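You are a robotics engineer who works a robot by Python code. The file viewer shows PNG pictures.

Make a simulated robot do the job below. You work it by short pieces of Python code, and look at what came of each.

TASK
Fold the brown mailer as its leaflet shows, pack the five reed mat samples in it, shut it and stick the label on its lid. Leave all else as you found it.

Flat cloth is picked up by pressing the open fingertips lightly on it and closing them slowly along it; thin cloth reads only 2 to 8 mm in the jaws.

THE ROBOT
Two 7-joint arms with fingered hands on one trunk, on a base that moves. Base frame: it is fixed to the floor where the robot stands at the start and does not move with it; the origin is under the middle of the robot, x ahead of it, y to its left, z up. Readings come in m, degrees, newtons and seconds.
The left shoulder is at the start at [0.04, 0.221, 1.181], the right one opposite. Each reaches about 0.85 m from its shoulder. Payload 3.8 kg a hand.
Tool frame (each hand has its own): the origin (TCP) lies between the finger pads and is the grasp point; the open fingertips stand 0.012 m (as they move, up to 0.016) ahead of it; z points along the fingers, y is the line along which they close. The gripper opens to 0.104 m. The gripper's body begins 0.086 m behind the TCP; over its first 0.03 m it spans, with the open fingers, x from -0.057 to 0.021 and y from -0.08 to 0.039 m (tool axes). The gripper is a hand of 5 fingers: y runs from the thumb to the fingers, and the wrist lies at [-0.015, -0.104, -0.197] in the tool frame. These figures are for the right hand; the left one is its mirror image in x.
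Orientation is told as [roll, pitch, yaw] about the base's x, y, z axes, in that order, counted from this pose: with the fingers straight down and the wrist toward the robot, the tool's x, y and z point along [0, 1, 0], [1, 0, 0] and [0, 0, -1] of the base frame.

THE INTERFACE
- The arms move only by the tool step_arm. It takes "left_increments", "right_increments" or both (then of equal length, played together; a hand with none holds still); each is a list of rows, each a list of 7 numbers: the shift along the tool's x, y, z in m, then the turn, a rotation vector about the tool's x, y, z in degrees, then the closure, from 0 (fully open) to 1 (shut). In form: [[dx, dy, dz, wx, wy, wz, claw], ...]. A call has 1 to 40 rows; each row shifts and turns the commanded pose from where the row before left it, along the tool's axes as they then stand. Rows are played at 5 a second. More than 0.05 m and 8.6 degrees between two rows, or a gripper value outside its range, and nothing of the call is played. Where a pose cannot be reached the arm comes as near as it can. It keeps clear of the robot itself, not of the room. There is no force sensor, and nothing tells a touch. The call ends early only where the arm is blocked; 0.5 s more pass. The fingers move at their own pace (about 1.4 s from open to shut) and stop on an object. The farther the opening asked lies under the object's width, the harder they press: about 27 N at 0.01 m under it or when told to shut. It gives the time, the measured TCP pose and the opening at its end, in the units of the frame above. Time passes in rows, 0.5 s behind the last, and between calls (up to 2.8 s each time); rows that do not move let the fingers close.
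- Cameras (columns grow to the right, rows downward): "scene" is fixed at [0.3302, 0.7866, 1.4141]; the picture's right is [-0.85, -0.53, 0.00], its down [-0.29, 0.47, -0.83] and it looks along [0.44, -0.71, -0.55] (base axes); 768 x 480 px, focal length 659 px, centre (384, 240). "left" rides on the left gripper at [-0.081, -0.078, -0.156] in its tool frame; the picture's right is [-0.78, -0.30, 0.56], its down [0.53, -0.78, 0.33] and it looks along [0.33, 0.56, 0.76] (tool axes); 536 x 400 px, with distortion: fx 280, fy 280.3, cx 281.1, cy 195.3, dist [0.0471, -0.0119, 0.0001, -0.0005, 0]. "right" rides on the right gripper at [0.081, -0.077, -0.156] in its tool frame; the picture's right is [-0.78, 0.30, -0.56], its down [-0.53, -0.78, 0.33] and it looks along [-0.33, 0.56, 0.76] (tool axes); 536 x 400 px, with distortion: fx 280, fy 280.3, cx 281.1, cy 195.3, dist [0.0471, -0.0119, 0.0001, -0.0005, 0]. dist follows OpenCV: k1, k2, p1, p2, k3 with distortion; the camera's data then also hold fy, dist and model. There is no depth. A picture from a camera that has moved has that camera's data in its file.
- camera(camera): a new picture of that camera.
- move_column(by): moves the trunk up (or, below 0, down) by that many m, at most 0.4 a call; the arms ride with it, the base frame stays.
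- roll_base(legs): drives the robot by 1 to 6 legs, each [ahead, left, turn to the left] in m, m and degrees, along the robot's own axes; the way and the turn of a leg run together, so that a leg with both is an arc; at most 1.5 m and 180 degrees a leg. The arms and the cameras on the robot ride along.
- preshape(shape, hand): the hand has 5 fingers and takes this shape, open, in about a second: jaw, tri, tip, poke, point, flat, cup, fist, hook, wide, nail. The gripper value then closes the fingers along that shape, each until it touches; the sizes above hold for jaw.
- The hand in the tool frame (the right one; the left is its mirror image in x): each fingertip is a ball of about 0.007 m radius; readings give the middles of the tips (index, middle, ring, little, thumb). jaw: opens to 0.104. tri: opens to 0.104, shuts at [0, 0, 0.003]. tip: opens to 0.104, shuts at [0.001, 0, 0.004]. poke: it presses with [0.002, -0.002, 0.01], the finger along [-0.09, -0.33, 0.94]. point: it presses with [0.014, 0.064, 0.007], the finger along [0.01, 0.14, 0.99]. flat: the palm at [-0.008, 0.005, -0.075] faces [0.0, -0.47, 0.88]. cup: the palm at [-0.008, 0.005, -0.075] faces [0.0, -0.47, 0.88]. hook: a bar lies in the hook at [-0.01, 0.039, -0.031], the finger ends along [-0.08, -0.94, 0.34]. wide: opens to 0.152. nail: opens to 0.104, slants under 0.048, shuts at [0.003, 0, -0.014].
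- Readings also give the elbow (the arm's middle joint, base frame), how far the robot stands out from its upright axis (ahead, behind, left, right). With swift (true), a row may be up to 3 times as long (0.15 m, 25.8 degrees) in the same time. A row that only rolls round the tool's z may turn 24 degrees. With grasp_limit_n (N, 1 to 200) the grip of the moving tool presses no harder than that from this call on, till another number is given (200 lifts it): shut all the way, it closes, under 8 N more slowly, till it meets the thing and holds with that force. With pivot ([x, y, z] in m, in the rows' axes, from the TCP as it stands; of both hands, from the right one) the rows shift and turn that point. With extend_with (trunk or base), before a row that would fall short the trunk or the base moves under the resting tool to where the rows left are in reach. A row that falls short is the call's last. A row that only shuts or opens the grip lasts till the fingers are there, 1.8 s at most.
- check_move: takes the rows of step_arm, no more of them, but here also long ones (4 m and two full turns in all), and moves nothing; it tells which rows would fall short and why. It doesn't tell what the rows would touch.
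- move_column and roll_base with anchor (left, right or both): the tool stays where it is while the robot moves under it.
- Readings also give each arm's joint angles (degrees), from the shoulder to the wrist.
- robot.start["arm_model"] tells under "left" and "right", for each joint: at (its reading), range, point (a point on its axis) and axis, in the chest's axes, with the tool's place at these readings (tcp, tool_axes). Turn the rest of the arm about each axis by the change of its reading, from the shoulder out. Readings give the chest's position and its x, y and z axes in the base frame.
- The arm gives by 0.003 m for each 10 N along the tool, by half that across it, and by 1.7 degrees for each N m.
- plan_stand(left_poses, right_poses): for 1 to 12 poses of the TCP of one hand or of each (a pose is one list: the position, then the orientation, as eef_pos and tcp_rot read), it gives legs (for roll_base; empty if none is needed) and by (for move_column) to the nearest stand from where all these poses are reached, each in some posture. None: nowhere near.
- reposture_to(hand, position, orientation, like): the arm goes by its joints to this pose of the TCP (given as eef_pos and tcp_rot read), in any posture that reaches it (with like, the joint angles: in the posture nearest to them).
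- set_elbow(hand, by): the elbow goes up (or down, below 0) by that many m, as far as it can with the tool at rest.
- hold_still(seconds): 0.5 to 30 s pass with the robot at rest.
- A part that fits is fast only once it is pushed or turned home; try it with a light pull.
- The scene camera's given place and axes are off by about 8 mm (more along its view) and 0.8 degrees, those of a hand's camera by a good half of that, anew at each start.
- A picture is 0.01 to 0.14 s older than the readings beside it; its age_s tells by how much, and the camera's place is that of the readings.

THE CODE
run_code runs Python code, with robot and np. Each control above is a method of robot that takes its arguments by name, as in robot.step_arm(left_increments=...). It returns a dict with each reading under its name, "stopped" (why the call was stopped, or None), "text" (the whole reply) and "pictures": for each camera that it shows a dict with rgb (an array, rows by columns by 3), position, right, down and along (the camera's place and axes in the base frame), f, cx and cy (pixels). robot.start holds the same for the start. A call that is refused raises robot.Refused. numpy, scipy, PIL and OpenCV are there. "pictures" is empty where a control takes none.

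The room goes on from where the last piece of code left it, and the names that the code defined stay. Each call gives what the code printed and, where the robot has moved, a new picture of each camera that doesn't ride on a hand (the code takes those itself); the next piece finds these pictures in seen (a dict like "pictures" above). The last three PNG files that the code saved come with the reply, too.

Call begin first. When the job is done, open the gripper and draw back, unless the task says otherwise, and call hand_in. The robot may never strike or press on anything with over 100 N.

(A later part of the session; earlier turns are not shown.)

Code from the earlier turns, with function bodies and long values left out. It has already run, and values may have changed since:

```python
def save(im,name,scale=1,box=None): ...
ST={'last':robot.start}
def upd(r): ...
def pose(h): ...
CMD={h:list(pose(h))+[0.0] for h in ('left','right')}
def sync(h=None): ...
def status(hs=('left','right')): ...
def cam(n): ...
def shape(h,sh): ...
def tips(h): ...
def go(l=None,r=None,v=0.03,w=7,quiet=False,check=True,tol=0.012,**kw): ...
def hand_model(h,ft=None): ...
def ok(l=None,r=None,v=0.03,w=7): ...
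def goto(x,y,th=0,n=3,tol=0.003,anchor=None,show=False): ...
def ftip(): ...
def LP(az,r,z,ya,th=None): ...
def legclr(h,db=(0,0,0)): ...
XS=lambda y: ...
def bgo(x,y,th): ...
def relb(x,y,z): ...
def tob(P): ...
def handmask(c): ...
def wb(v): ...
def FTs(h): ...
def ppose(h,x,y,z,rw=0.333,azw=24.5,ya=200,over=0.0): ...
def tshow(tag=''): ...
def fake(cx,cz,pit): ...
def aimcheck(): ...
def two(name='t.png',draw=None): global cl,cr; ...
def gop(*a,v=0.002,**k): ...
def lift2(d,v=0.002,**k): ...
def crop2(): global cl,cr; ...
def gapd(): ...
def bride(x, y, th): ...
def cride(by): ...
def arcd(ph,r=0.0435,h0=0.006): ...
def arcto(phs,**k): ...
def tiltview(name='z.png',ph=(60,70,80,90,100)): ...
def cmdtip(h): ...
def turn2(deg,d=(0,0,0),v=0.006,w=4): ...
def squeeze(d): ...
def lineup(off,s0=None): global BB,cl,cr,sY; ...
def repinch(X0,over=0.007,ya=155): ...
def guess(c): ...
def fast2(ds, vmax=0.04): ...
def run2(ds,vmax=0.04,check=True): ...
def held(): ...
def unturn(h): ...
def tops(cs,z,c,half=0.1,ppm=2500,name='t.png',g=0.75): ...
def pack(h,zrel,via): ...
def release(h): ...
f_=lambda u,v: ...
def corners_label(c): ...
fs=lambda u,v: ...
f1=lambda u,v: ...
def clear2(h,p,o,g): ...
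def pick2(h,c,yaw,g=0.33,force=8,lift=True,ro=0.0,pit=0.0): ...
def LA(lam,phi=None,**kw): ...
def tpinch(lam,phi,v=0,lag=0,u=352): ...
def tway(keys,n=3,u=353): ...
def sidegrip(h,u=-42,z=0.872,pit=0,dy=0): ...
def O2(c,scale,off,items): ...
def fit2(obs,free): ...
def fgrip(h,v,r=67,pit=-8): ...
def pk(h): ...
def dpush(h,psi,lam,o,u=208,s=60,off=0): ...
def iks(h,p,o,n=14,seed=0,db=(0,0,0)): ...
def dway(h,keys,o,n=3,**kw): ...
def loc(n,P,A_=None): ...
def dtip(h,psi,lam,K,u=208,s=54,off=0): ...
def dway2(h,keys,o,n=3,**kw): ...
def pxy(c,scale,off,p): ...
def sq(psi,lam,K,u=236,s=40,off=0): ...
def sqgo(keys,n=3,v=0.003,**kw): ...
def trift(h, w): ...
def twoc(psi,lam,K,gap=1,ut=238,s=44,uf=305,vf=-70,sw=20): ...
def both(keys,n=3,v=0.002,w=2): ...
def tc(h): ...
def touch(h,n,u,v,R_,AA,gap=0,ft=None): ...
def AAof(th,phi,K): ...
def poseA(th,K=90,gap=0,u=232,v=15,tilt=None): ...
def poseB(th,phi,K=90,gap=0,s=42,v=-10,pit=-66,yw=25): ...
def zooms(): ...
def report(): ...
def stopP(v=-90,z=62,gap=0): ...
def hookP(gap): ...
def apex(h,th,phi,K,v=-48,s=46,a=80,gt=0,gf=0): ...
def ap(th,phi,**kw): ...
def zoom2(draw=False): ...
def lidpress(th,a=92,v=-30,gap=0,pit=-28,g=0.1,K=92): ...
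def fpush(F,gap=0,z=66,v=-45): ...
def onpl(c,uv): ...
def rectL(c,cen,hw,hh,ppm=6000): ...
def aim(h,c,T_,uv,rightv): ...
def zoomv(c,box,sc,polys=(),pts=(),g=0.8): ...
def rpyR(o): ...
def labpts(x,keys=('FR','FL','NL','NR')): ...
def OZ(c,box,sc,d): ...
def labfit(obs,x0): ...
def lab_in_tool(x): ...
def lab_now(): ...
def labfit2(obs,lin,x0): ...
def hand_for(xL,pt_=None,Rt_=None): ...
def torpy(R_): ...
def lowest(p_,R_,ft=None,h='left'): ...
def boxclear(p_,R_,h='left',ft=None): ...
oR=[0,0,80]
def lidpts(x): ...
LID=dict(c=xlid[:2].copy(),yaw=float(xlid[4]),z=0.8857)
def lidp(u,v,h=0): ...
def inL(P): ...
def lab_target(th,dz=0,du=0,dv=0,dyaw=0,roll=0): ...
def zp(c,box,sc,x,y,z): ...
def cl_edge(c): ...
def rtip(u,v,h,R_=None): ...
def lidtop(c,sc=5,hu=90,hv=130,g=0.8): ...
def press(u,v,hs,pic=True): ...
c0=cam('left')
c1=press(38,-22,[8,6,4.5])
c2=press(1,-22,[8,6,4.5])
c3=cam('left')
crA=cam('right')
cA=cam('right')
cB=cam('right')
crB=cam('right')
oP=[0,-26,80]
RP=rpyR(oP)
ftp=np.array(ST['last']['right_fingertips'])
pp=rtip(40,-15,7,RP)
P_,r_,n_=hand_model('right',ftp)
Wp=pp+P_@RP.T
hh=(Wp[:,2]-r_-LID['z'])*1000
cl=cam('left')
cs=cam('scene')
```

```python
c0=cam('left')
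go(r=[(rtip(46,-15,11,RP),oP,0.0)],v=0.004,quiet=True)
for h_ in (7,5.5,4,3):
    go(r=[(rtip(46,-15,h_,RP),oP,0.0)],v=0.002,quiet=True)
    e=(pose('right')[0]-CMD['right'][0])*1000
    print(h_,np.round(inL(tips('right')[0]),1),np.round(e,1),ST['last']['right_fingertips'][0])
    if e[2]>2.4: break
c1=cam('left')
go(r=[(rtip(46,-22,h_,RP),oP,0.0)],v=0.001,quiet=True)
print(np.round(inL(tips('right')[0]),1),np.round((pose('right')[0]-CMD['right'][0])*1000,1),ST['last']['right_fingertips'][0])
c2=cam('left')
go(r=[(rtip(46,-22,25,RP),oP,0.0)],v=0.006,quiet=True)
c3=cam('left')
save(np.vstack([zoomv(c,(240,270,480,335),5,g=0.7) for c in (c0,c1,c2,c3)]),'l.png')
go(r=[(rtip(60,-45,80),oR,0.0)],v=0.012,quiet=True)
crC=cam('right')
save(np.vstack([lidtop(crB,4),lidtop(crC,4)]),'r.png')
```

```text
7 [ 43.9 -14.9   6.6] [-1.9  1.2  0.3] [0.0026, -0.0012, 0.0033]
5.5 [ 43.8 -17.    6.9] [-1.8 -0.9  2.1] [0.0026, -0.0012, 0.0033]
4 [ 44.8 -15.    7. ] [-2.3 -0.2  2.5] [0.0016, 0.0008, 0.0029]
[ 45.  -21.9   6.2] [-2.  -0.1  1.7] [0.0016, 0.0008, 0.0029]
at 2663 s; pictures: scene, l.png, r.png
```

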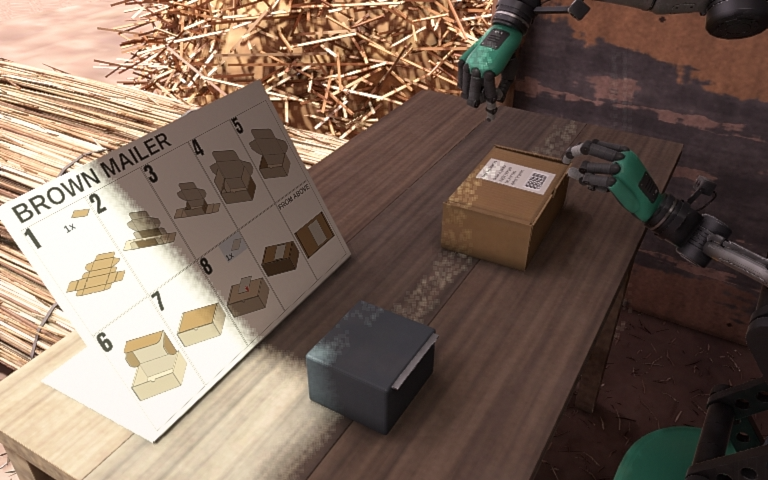

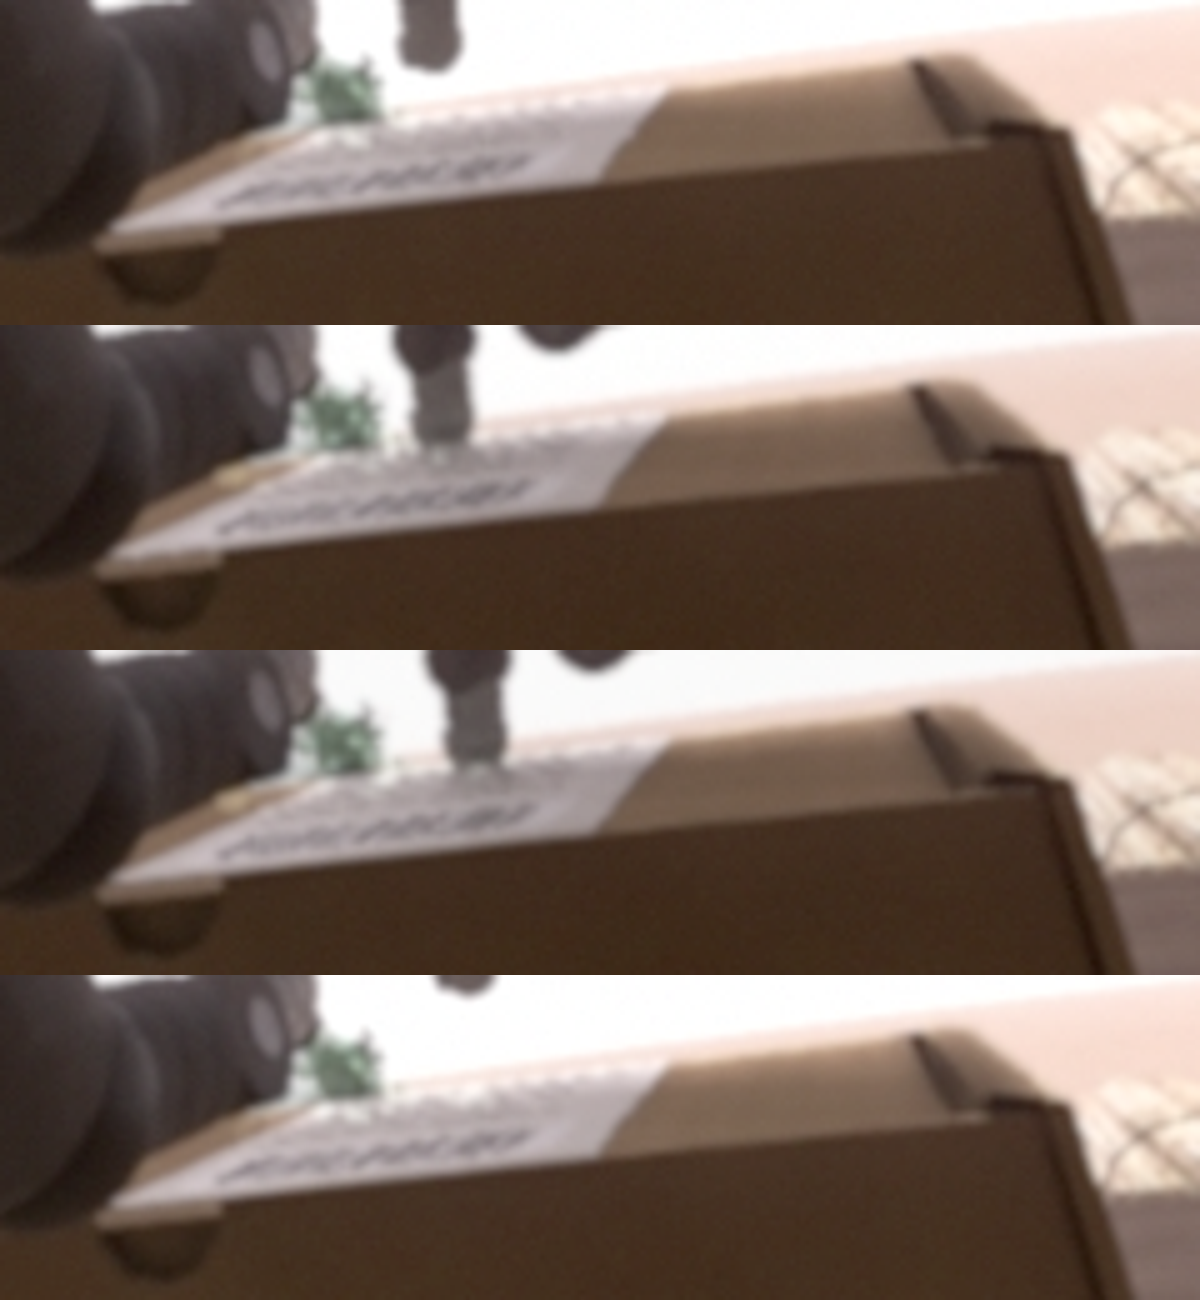

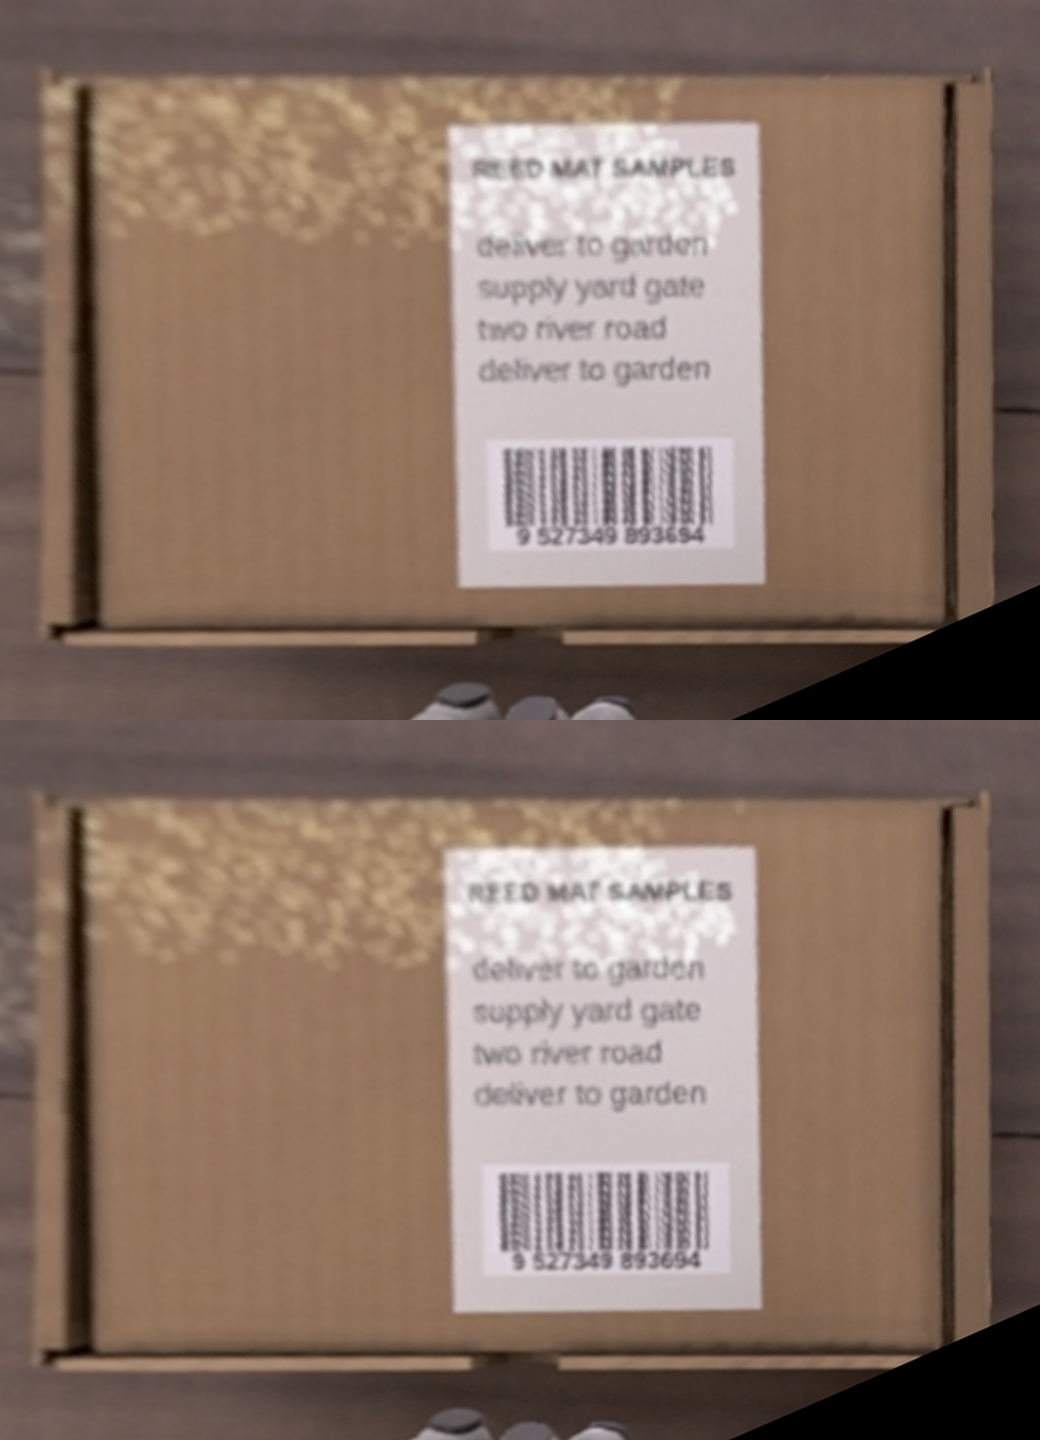

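```python
ftR=np.array(ST['last']['right_fingertips'][0]); print(ftR)
go(r=[(rtip(53,-18,35,RP),oP,0.0),(rtip(53,-18,11,RP),oP,0.0)],v=0.01,quiet=True)
c0=cam('left')
for h_ in (6,4.5,3,1.5,0.5):
    go(r=[(rtip(53,-18,h_,RP),oP,0.0)],v=0.002,quiet=True)
    e=(pose('right')[0]-CMD['right'][0])*1000; f_=np.array(ST['last']['right_fingertips'][0])
    print(h_,np.round(inL(tips('right')[0]),1),np.round(e,1),f_,np.round(torpy(pose('right')[1]),1))
    if e[2]>5.3 or np.linalg.norm(f_-ftR)>0.006: break
upd(robot.hold_still(seconds=1.5))
c1=cam('left')
save(np.vstack([zoomv(c,(240,240,480,335),5,g=0.7) for c in (c0,c1)]),'l.png')
cr=cam('right'); save(zoomv(cr,(60,100,360,380),3),'r.png')
```

```text
[ 0.0028 -0.0017  0.0029]
6 [ 51.1 -20.4   6.6] [-1.1 -0.6  0.2] [ 0.0031 -0.0033  0.0017] [  0.1 -26.3  80. ]
4.5 [ 54.5 -12.2   7. ] [-1.1  0.7  0.7] [0.0016 0.004  0.0038] [  0.1 -26.3  80.1]
3 [ 53.4 -13.6   5. ] [-1.1  0.5  1.8] [0.0023 0.002  0.0046] [  0.1 -26.4  80.1]
1.5 [ 53.8 -13.1   5.2] [-0.9  1.2  3.9] [0.0021 0.0017 0.0049] [  0.  -26.5  80.1]
0.5 [ 53.7 -13.5   6.9] [-1.   1.4  4.9] [0.002  0.0019 0.0031] [ -0.  -26.4  80.1]
at 2671 s; pictures: scene, l.png, r.png
```

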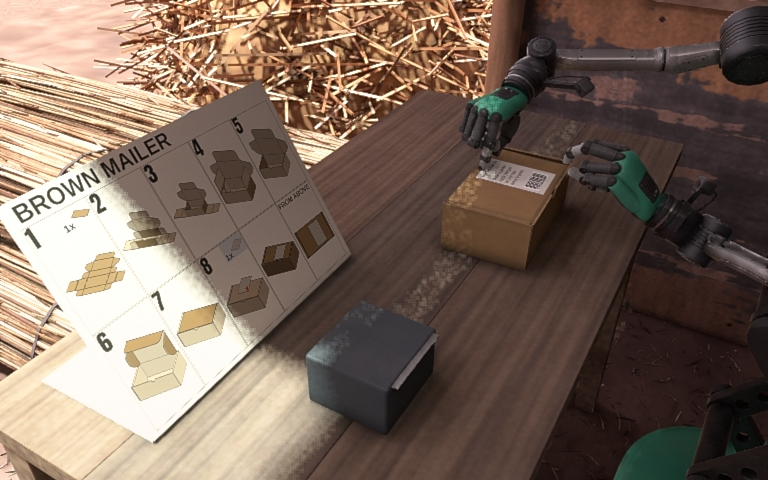

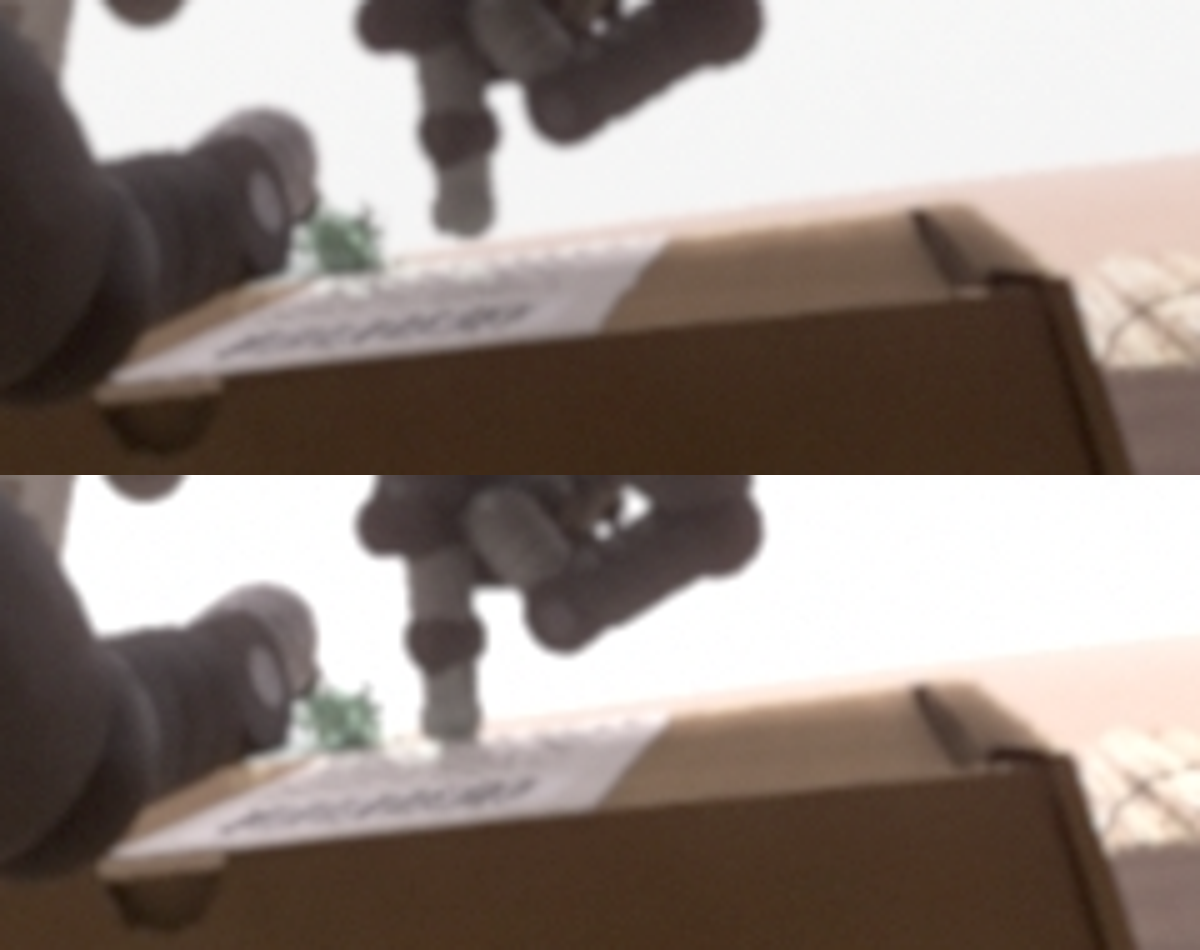

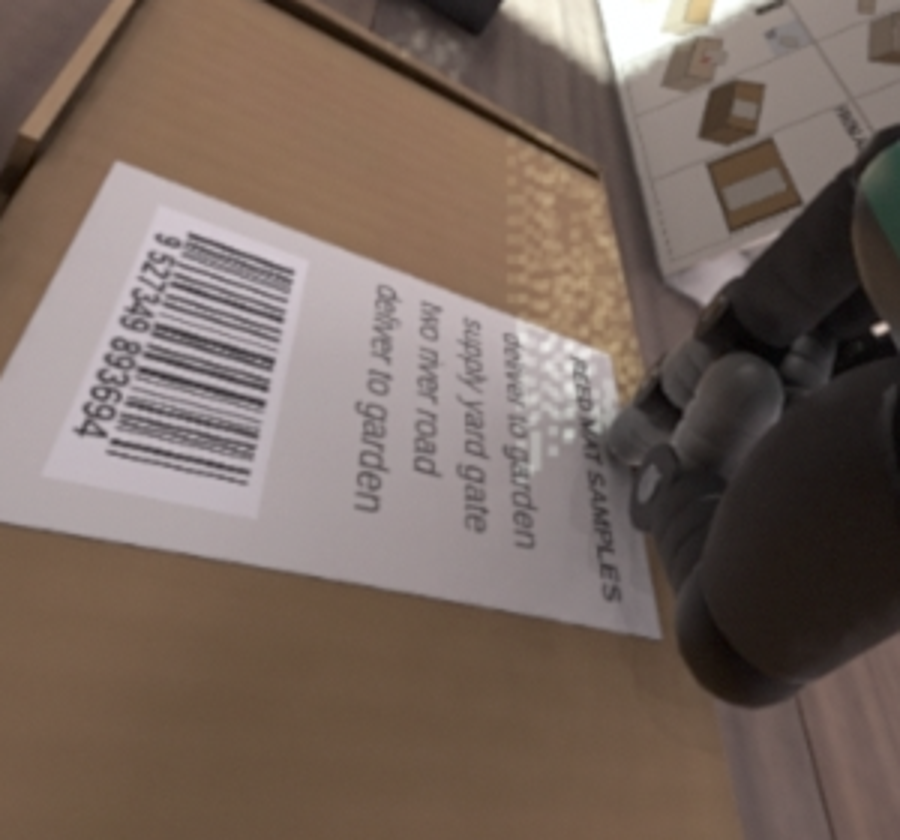

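```python
go(r=[(rtip(53,-25,0.8,RP),oP,0.0)],v=0.001,quiet=True)
print(np.round(inL(tips('right')[0]),1),np.round((pose('right')[0]-CMD['right'][0])*1000,1),ST['last']['right_fingertips'][0])
c2=cam('left')
go(r=[(rtip(53,-25,25,RP),oP,0.0)],v=0.006,quiet=True)
c3=cam('left')
save(np.vstack([zoomv(c,(240,270,480,335),5,g=0.7) for c in (c0,c1,c2,c3)]),'l.png')
go(r=[(rtip(60,-45,80),oR,0.0)],v=0.012,quiet=True)
crD=cam('right')
save(np.vstack([lidtop(crC,4),lidtop(crD,4)]),'r.png')
```

```text
[ 52.4 -19.9   4.4] [-2.1  3.5  3.1] [0.002, 0.0, 0.0032]
at 2676 s; pictures: scene, l.png, r.png
```

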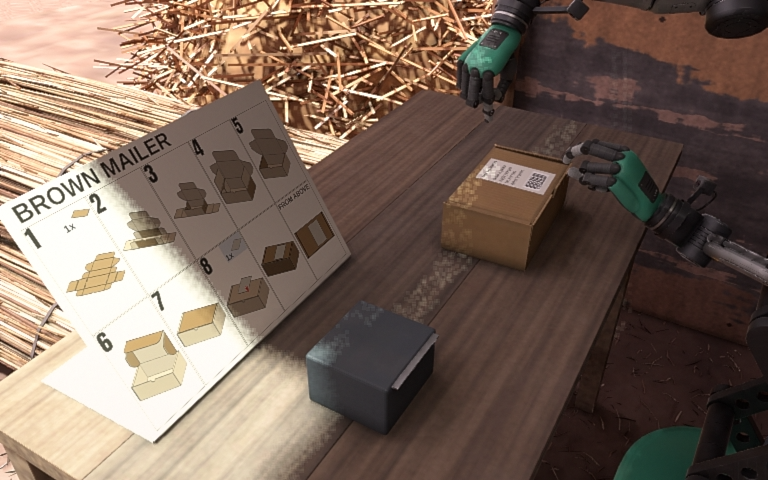

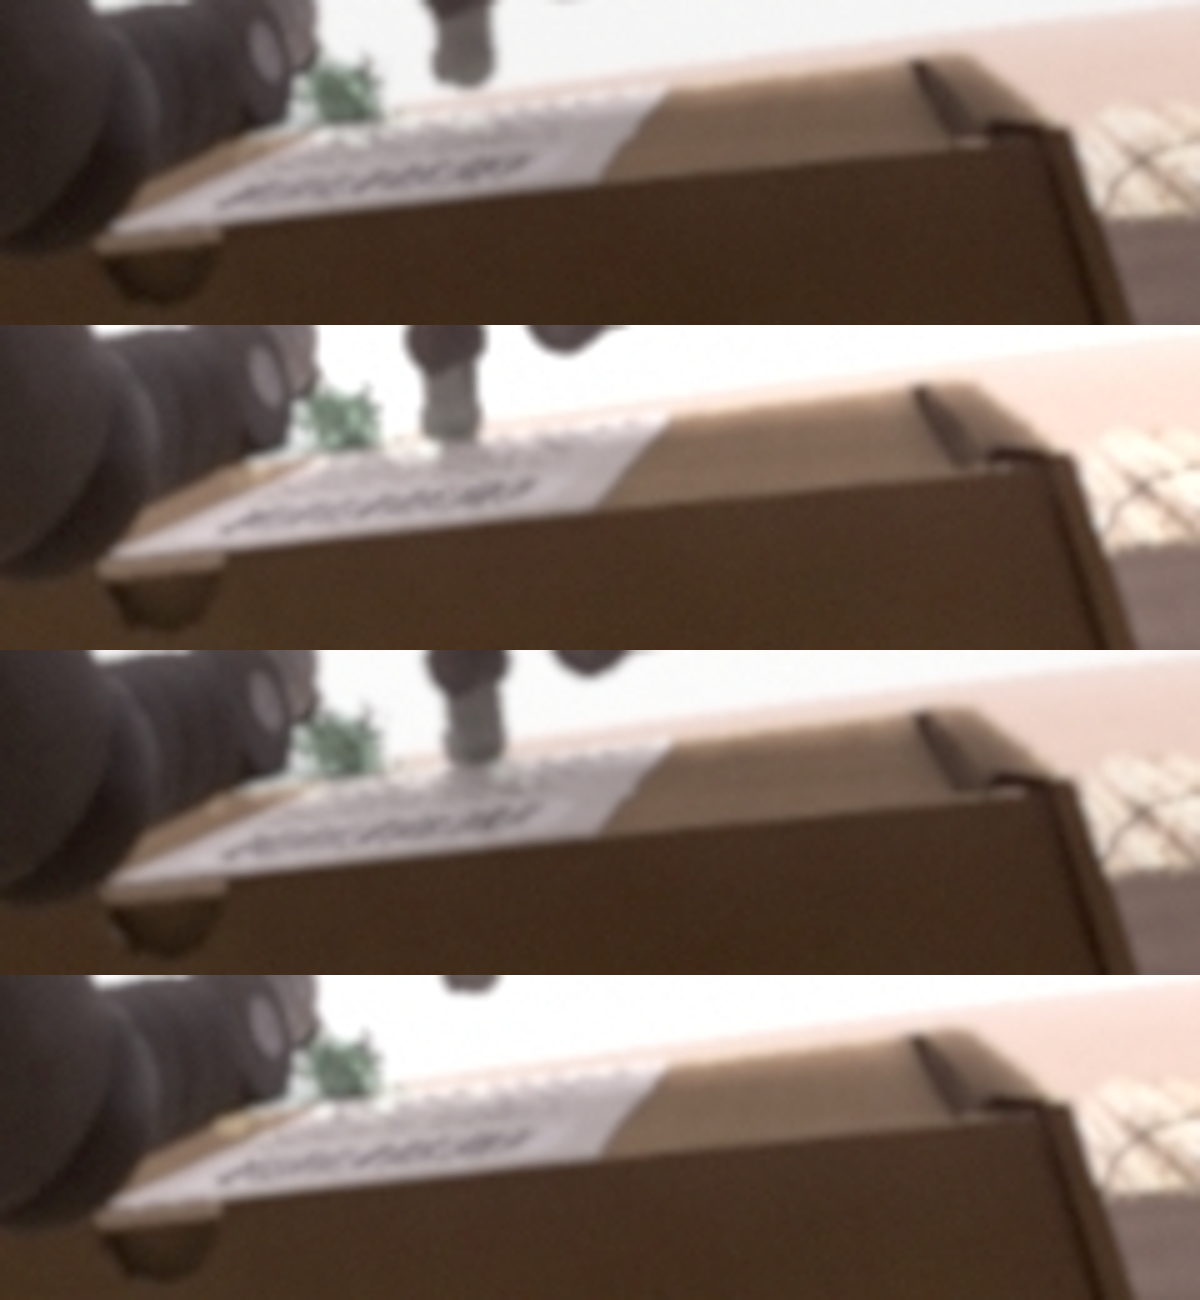

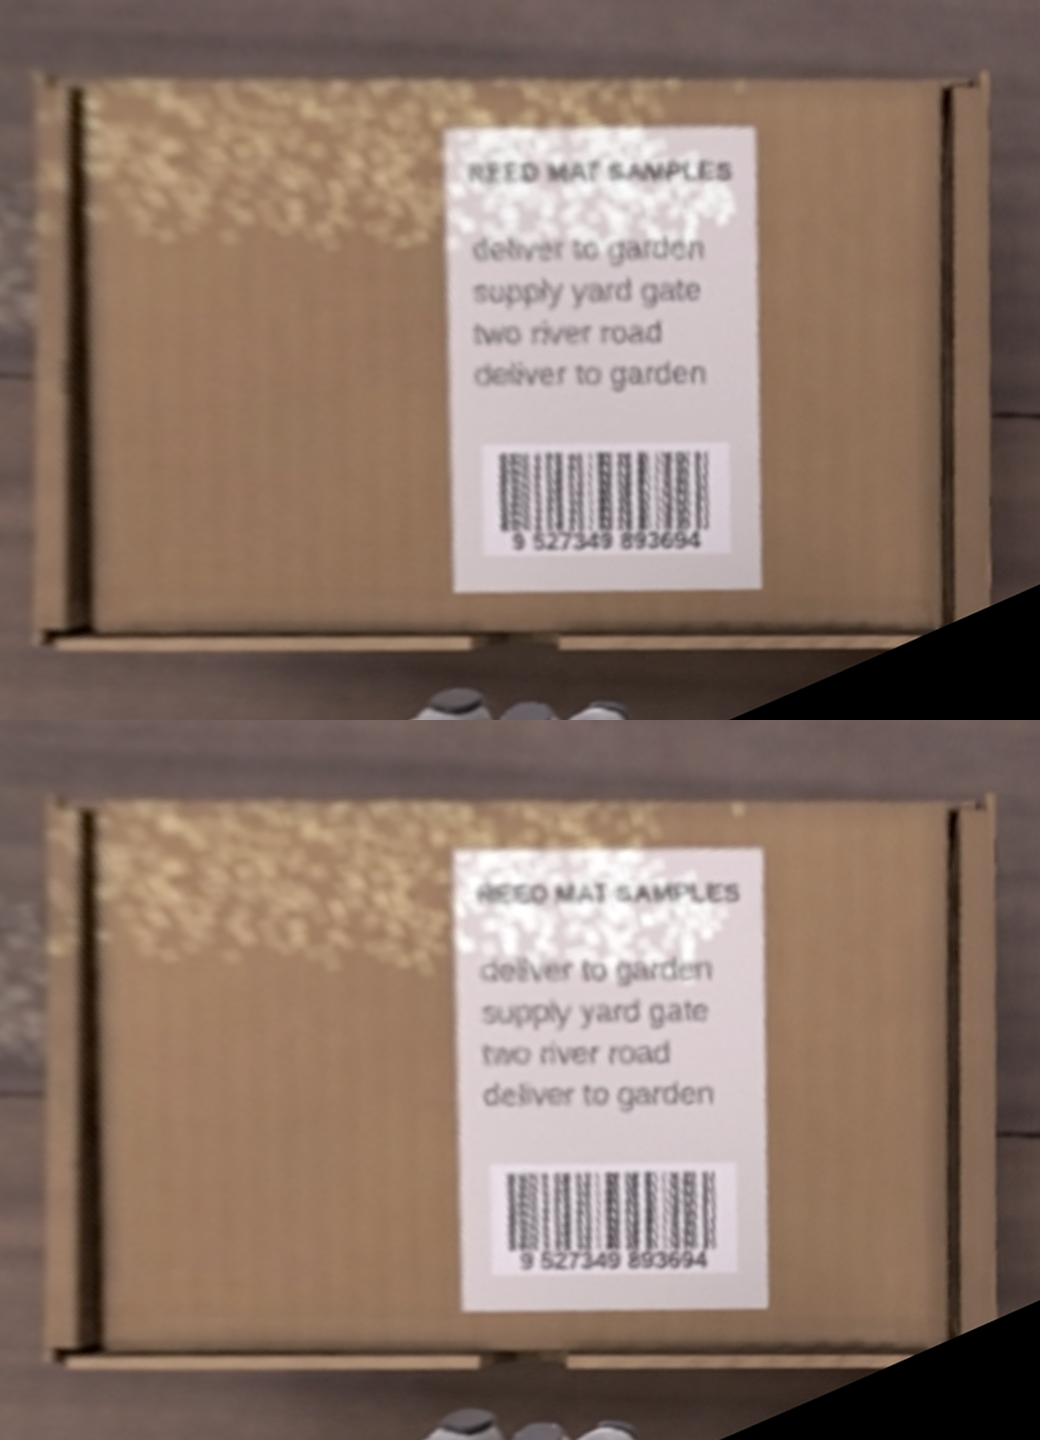

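```python
goto(0.115,-0.158,0)
sync()
a=aimcheck()
for h in ('left','right'): CMD[h][0]+=a[h]
ftR=np.array([0.0025,0.0,0.0033])
print([np.round(inL(t)) for t in tips('left')[[0,1,4]]])
print(ok(r=[(rtip(-36,-22,45,RP),oP,0.0),(rtip(-36,-22,4,RP),oP,0.0)]))
go(r=[(rtip(0,-30,70,RP),oP,0.0),(rtip(-35,-22,35,RP),oP,0.0),(rtip(-35,-22,11,RP),oP,0.0)],v=0.01,quiet=True)
ims=[]
for h_ in (7,5,3.8):
    go(r=[(rtip(-35,-22,h_,RP),oP,0.0)],v=0.002,quiet=True)
    e=(pose('right')[0]-CMD['right'][0])*1000
    print(h_,np.round(inL(tips('right')[0]),1),np.round(e,1),ST['last']['right_fingertips'][0])
    ims.append(zoomv(cam('left'),(260,265,460,325),6,g=0.7))
save(np.vstack(ims),'l.png')
```

```text
[array([-113.,  -20.,   57.]), array([-111.,   -4.,   53.]), array([-120.,  -21.,   24.])]
True
7 [-34.3 -21.6   5.8] [ 0.3  0.5 -1.1] [0.0021, 0.0, 0.0034]
5 [-34.7 -21.4   4.3] [-0.2  0.7 -0.6] [0.0021, 0.0, 0.0034]
3.8 [-35.8 -20.9   4.4] [-0.5  1.4 -0.5] [0.0028, 0.0001, 0.0022]
at 2682 s; pictures: scene, l.png
```

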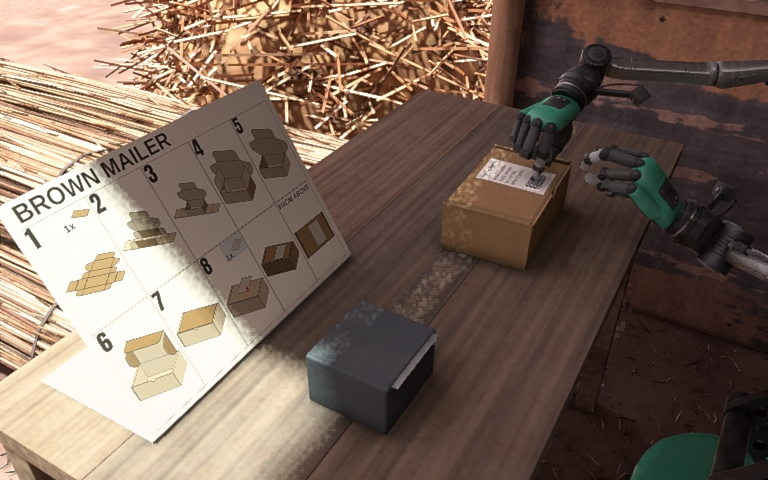

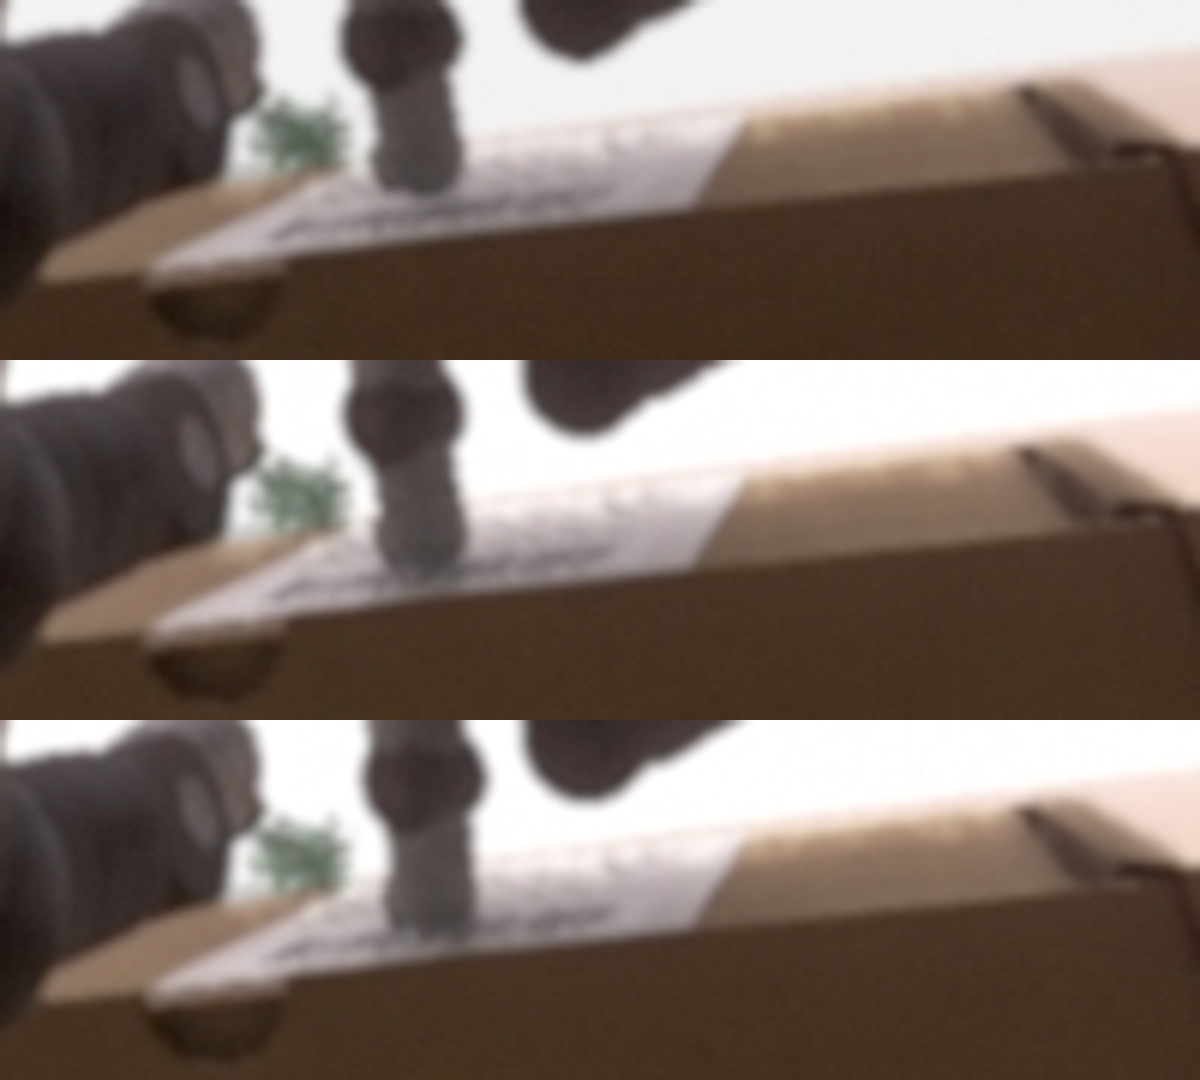

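```python
go(r=[(rtip(-35,-22,30,RP),oP,0.0),(rtip(30,-70,100),oR,0.0),(np.array([0.66,-0.30,1.0]),[0,-10,60],0.0)],v=0.012,quiet=True)
upd(robot.hold_still(seconds=10))
cr=cam('right'); cl=cam('left'); cs=cam('scene')
save(zoomv(cr,(0,0,536,400),2,g=0.8),'r.png')
save(zoomv(cl,(136,200,536,400),3,g=0.65),'l.png')
save(zoomv(cs,(420,120,600,280),6),'s.png')
```

```text
at 2697 s; pictures: scene, r.png, l.png, s.png
```

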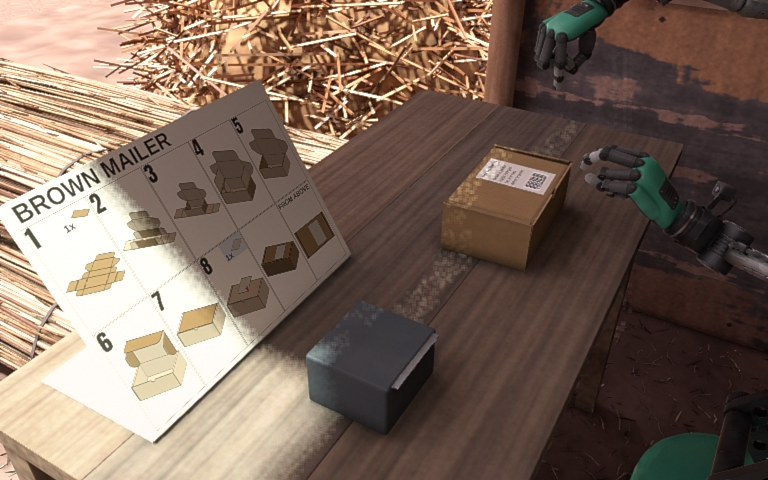

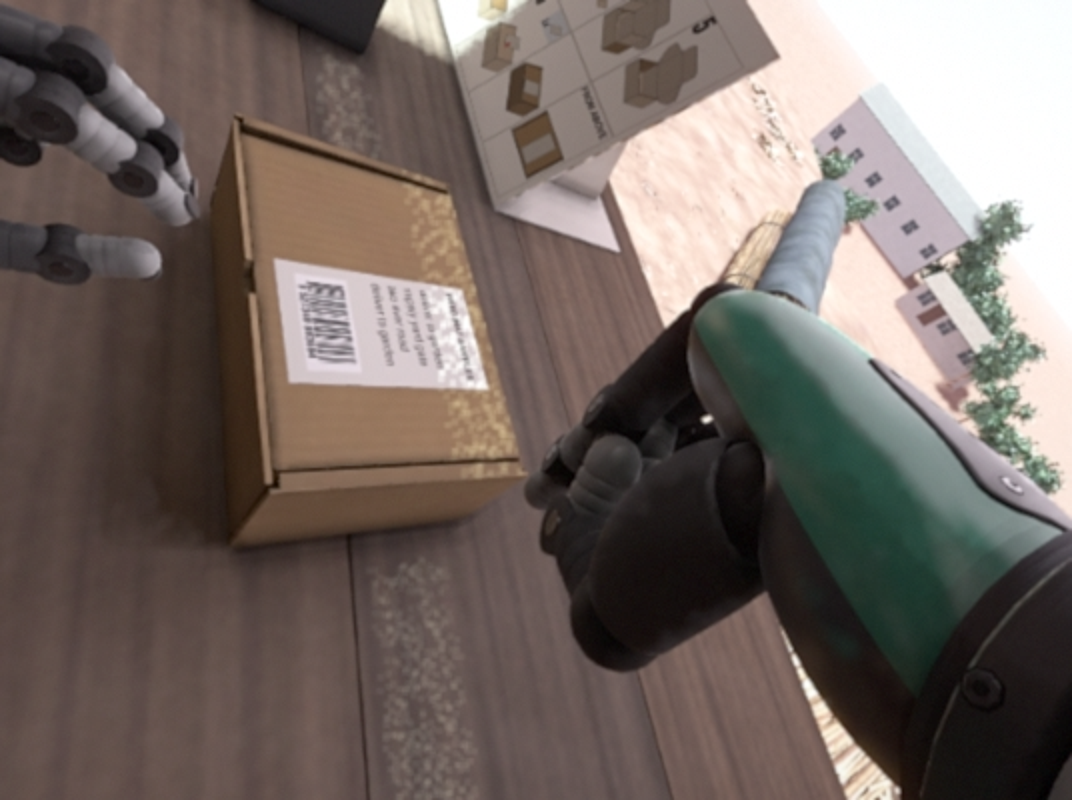

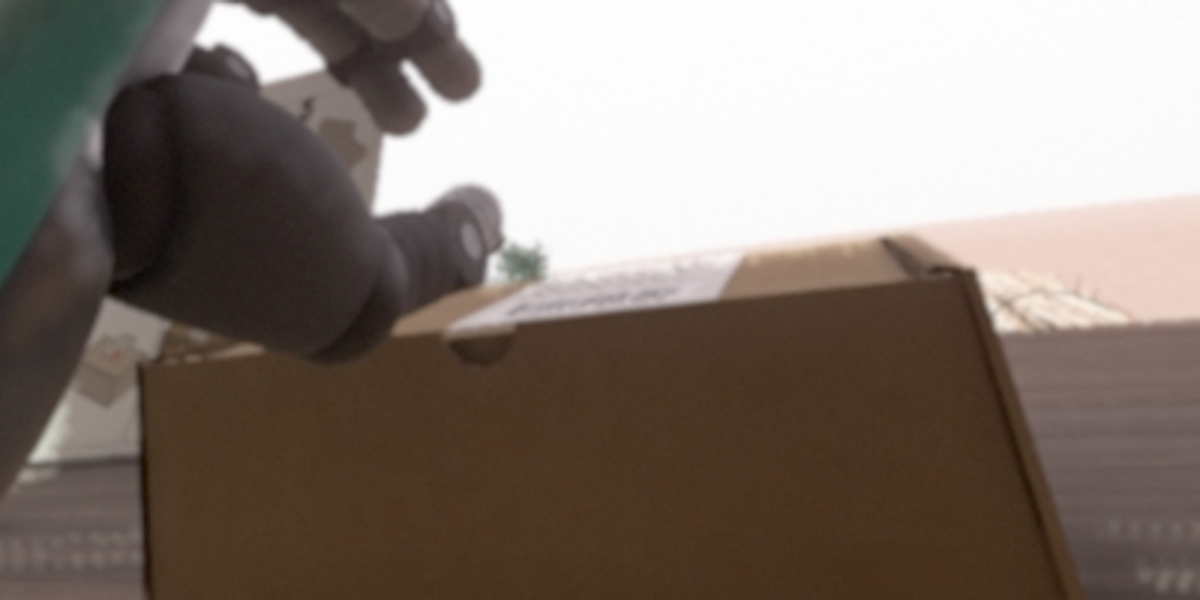

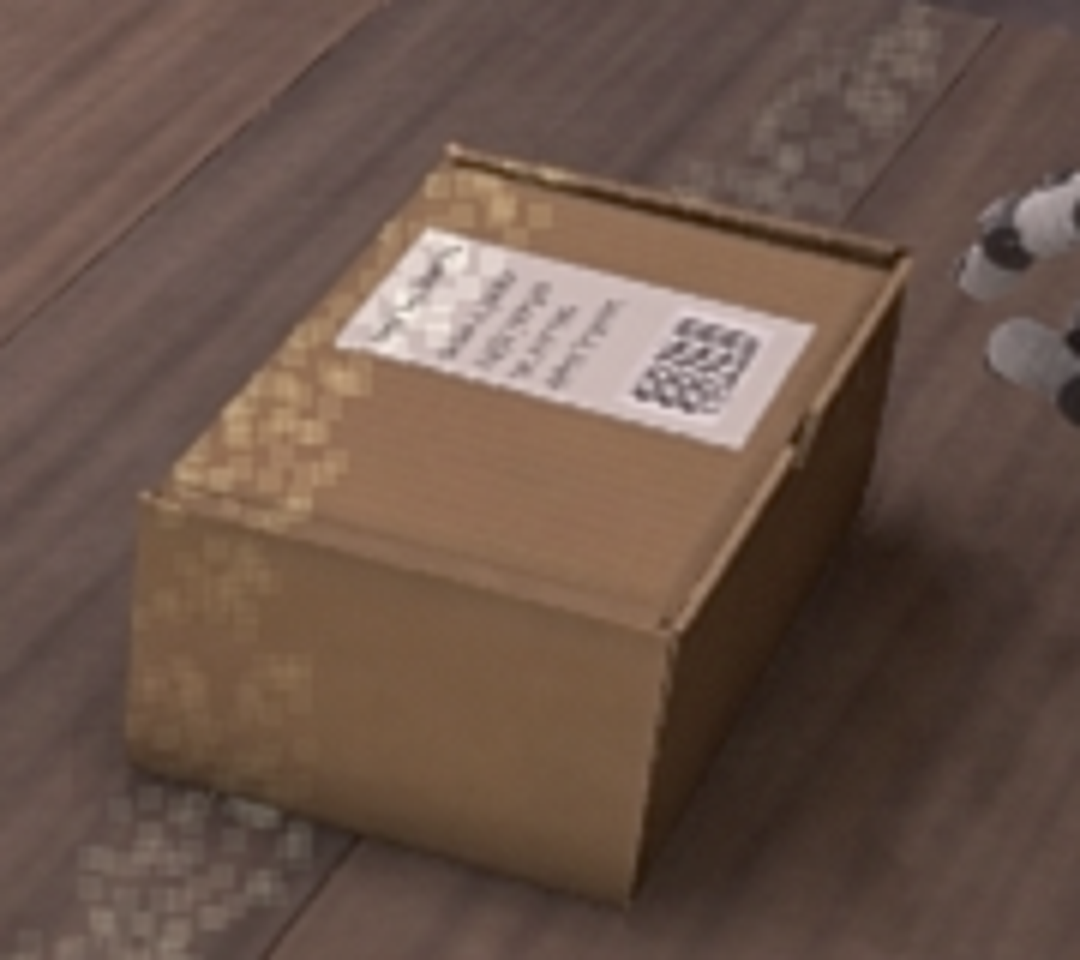

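```python
goto(0.02,-0.06,0)
sync()
a=aimcheck()
for h in ('left','right'): CMD[h][0]+=a[h]
pl_,pr_=CMD['left'][0].copy(),CMD['right'][0].copy()
go(l=[(pl_+[0.02,0.20,0.10],[0,-60,0],0.3)],r=[(pr_+[-0.03,-0.10,0.06],[0,-30,25],0.0)],v=0.02,quiet=True)
shape('left','jaw'); shape('right','jaw')
go(l=[(CMD['left'][0],CMD['left'][1],0.0)],r=[(CMD['right'][0],CMD['right'][1],0.0)],quiet=True)
upd(robot.hold_still(seconds=10))
status()
cs=cam('scene')
save(np.vstack([robot.start['pictures']['scene']['rgb'],cs['rgb']]),'s.png')
save(zoomv(cs,(420,120,600,280),6),'s2.png')
```

```text
left [0.4665 0.1357 1.0258] [-0.5, -59.9, 0.5] w 0.103 err [-0.0016 -0.0011 -0.001 ] rot err 0.3 J [-26.0, 26.6, -11.8, 131.3, 104.7, 25.7, -90.6]
right [ 0.5322 -0.3024  1.0593] [-0.4, -30.1, 25.1] w 0.0966 err [-0.001   0.0009  0.0001] rot err 0.4 J [2.2, 60.9, -4.7, 121.7, 53.8, -34.7, 9.1]
at 2715 s; pictures: scene, s.png, s2.png
```

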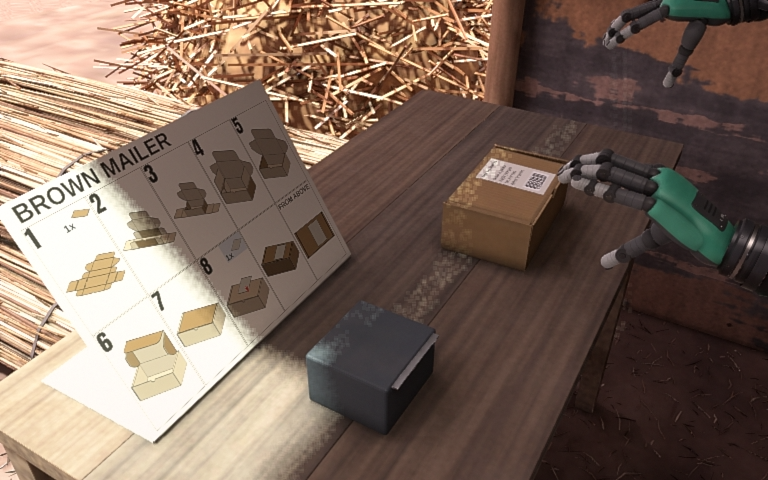

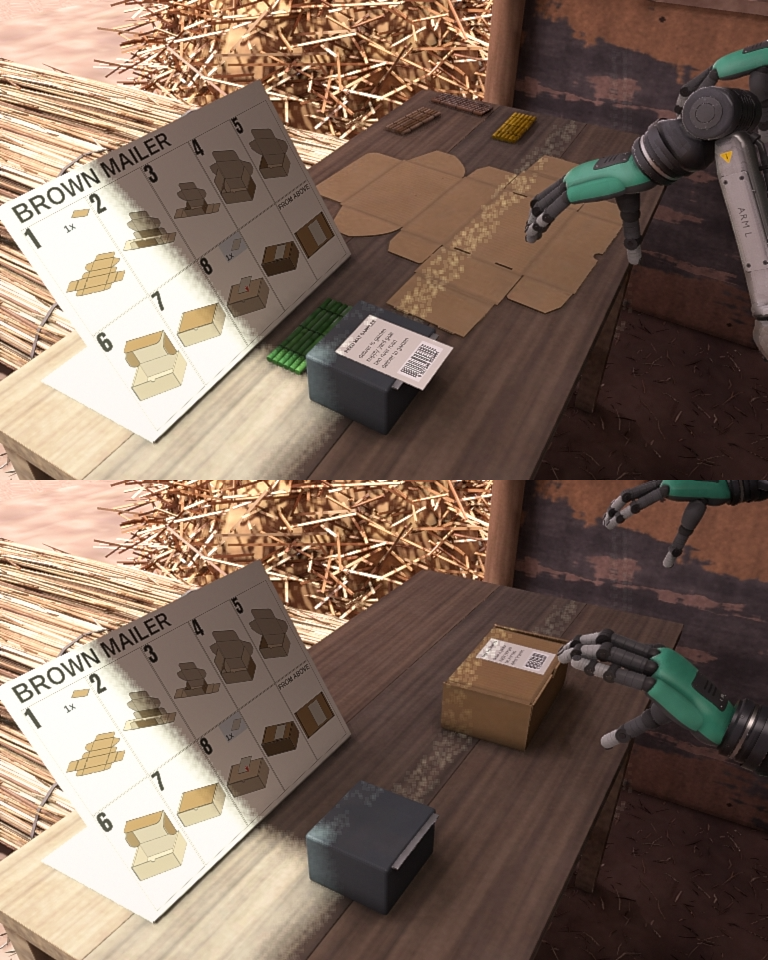

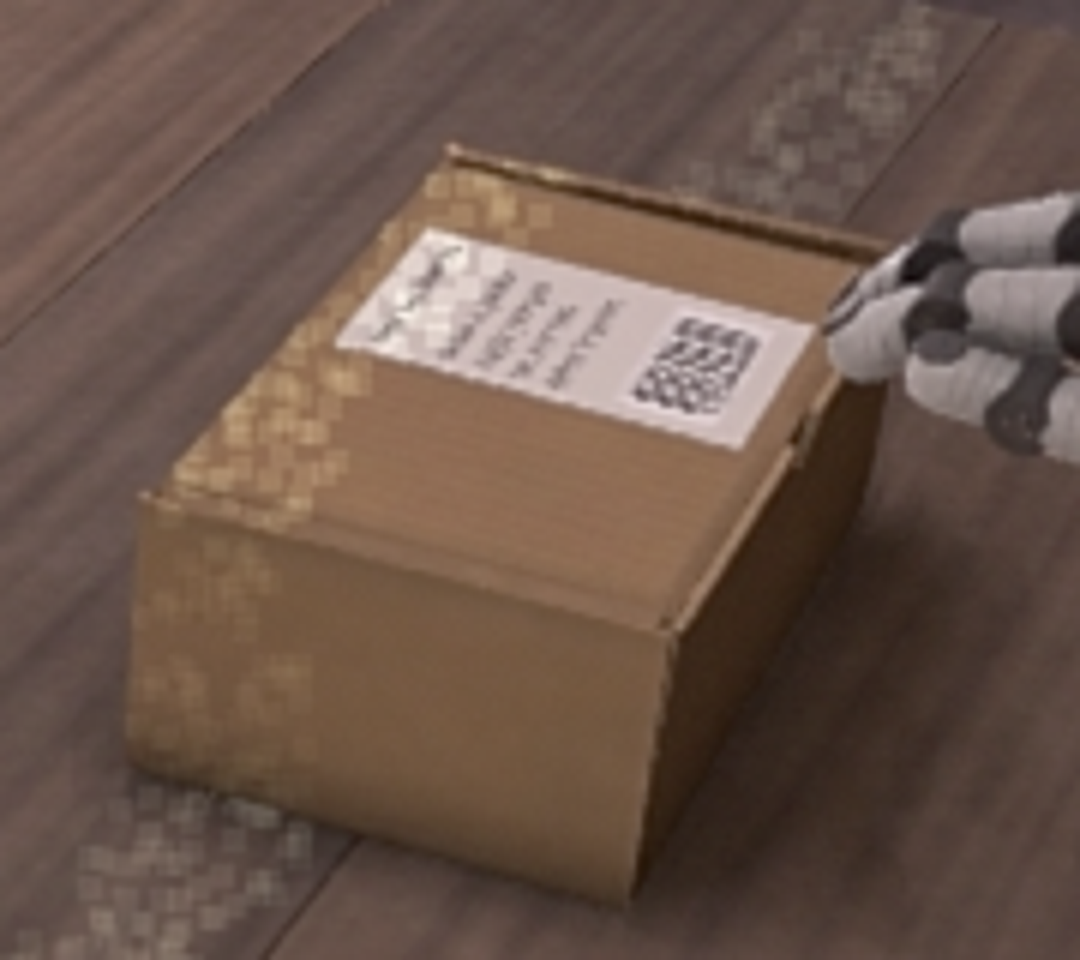

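Request:
hand_in()

```text
Handed in.
```

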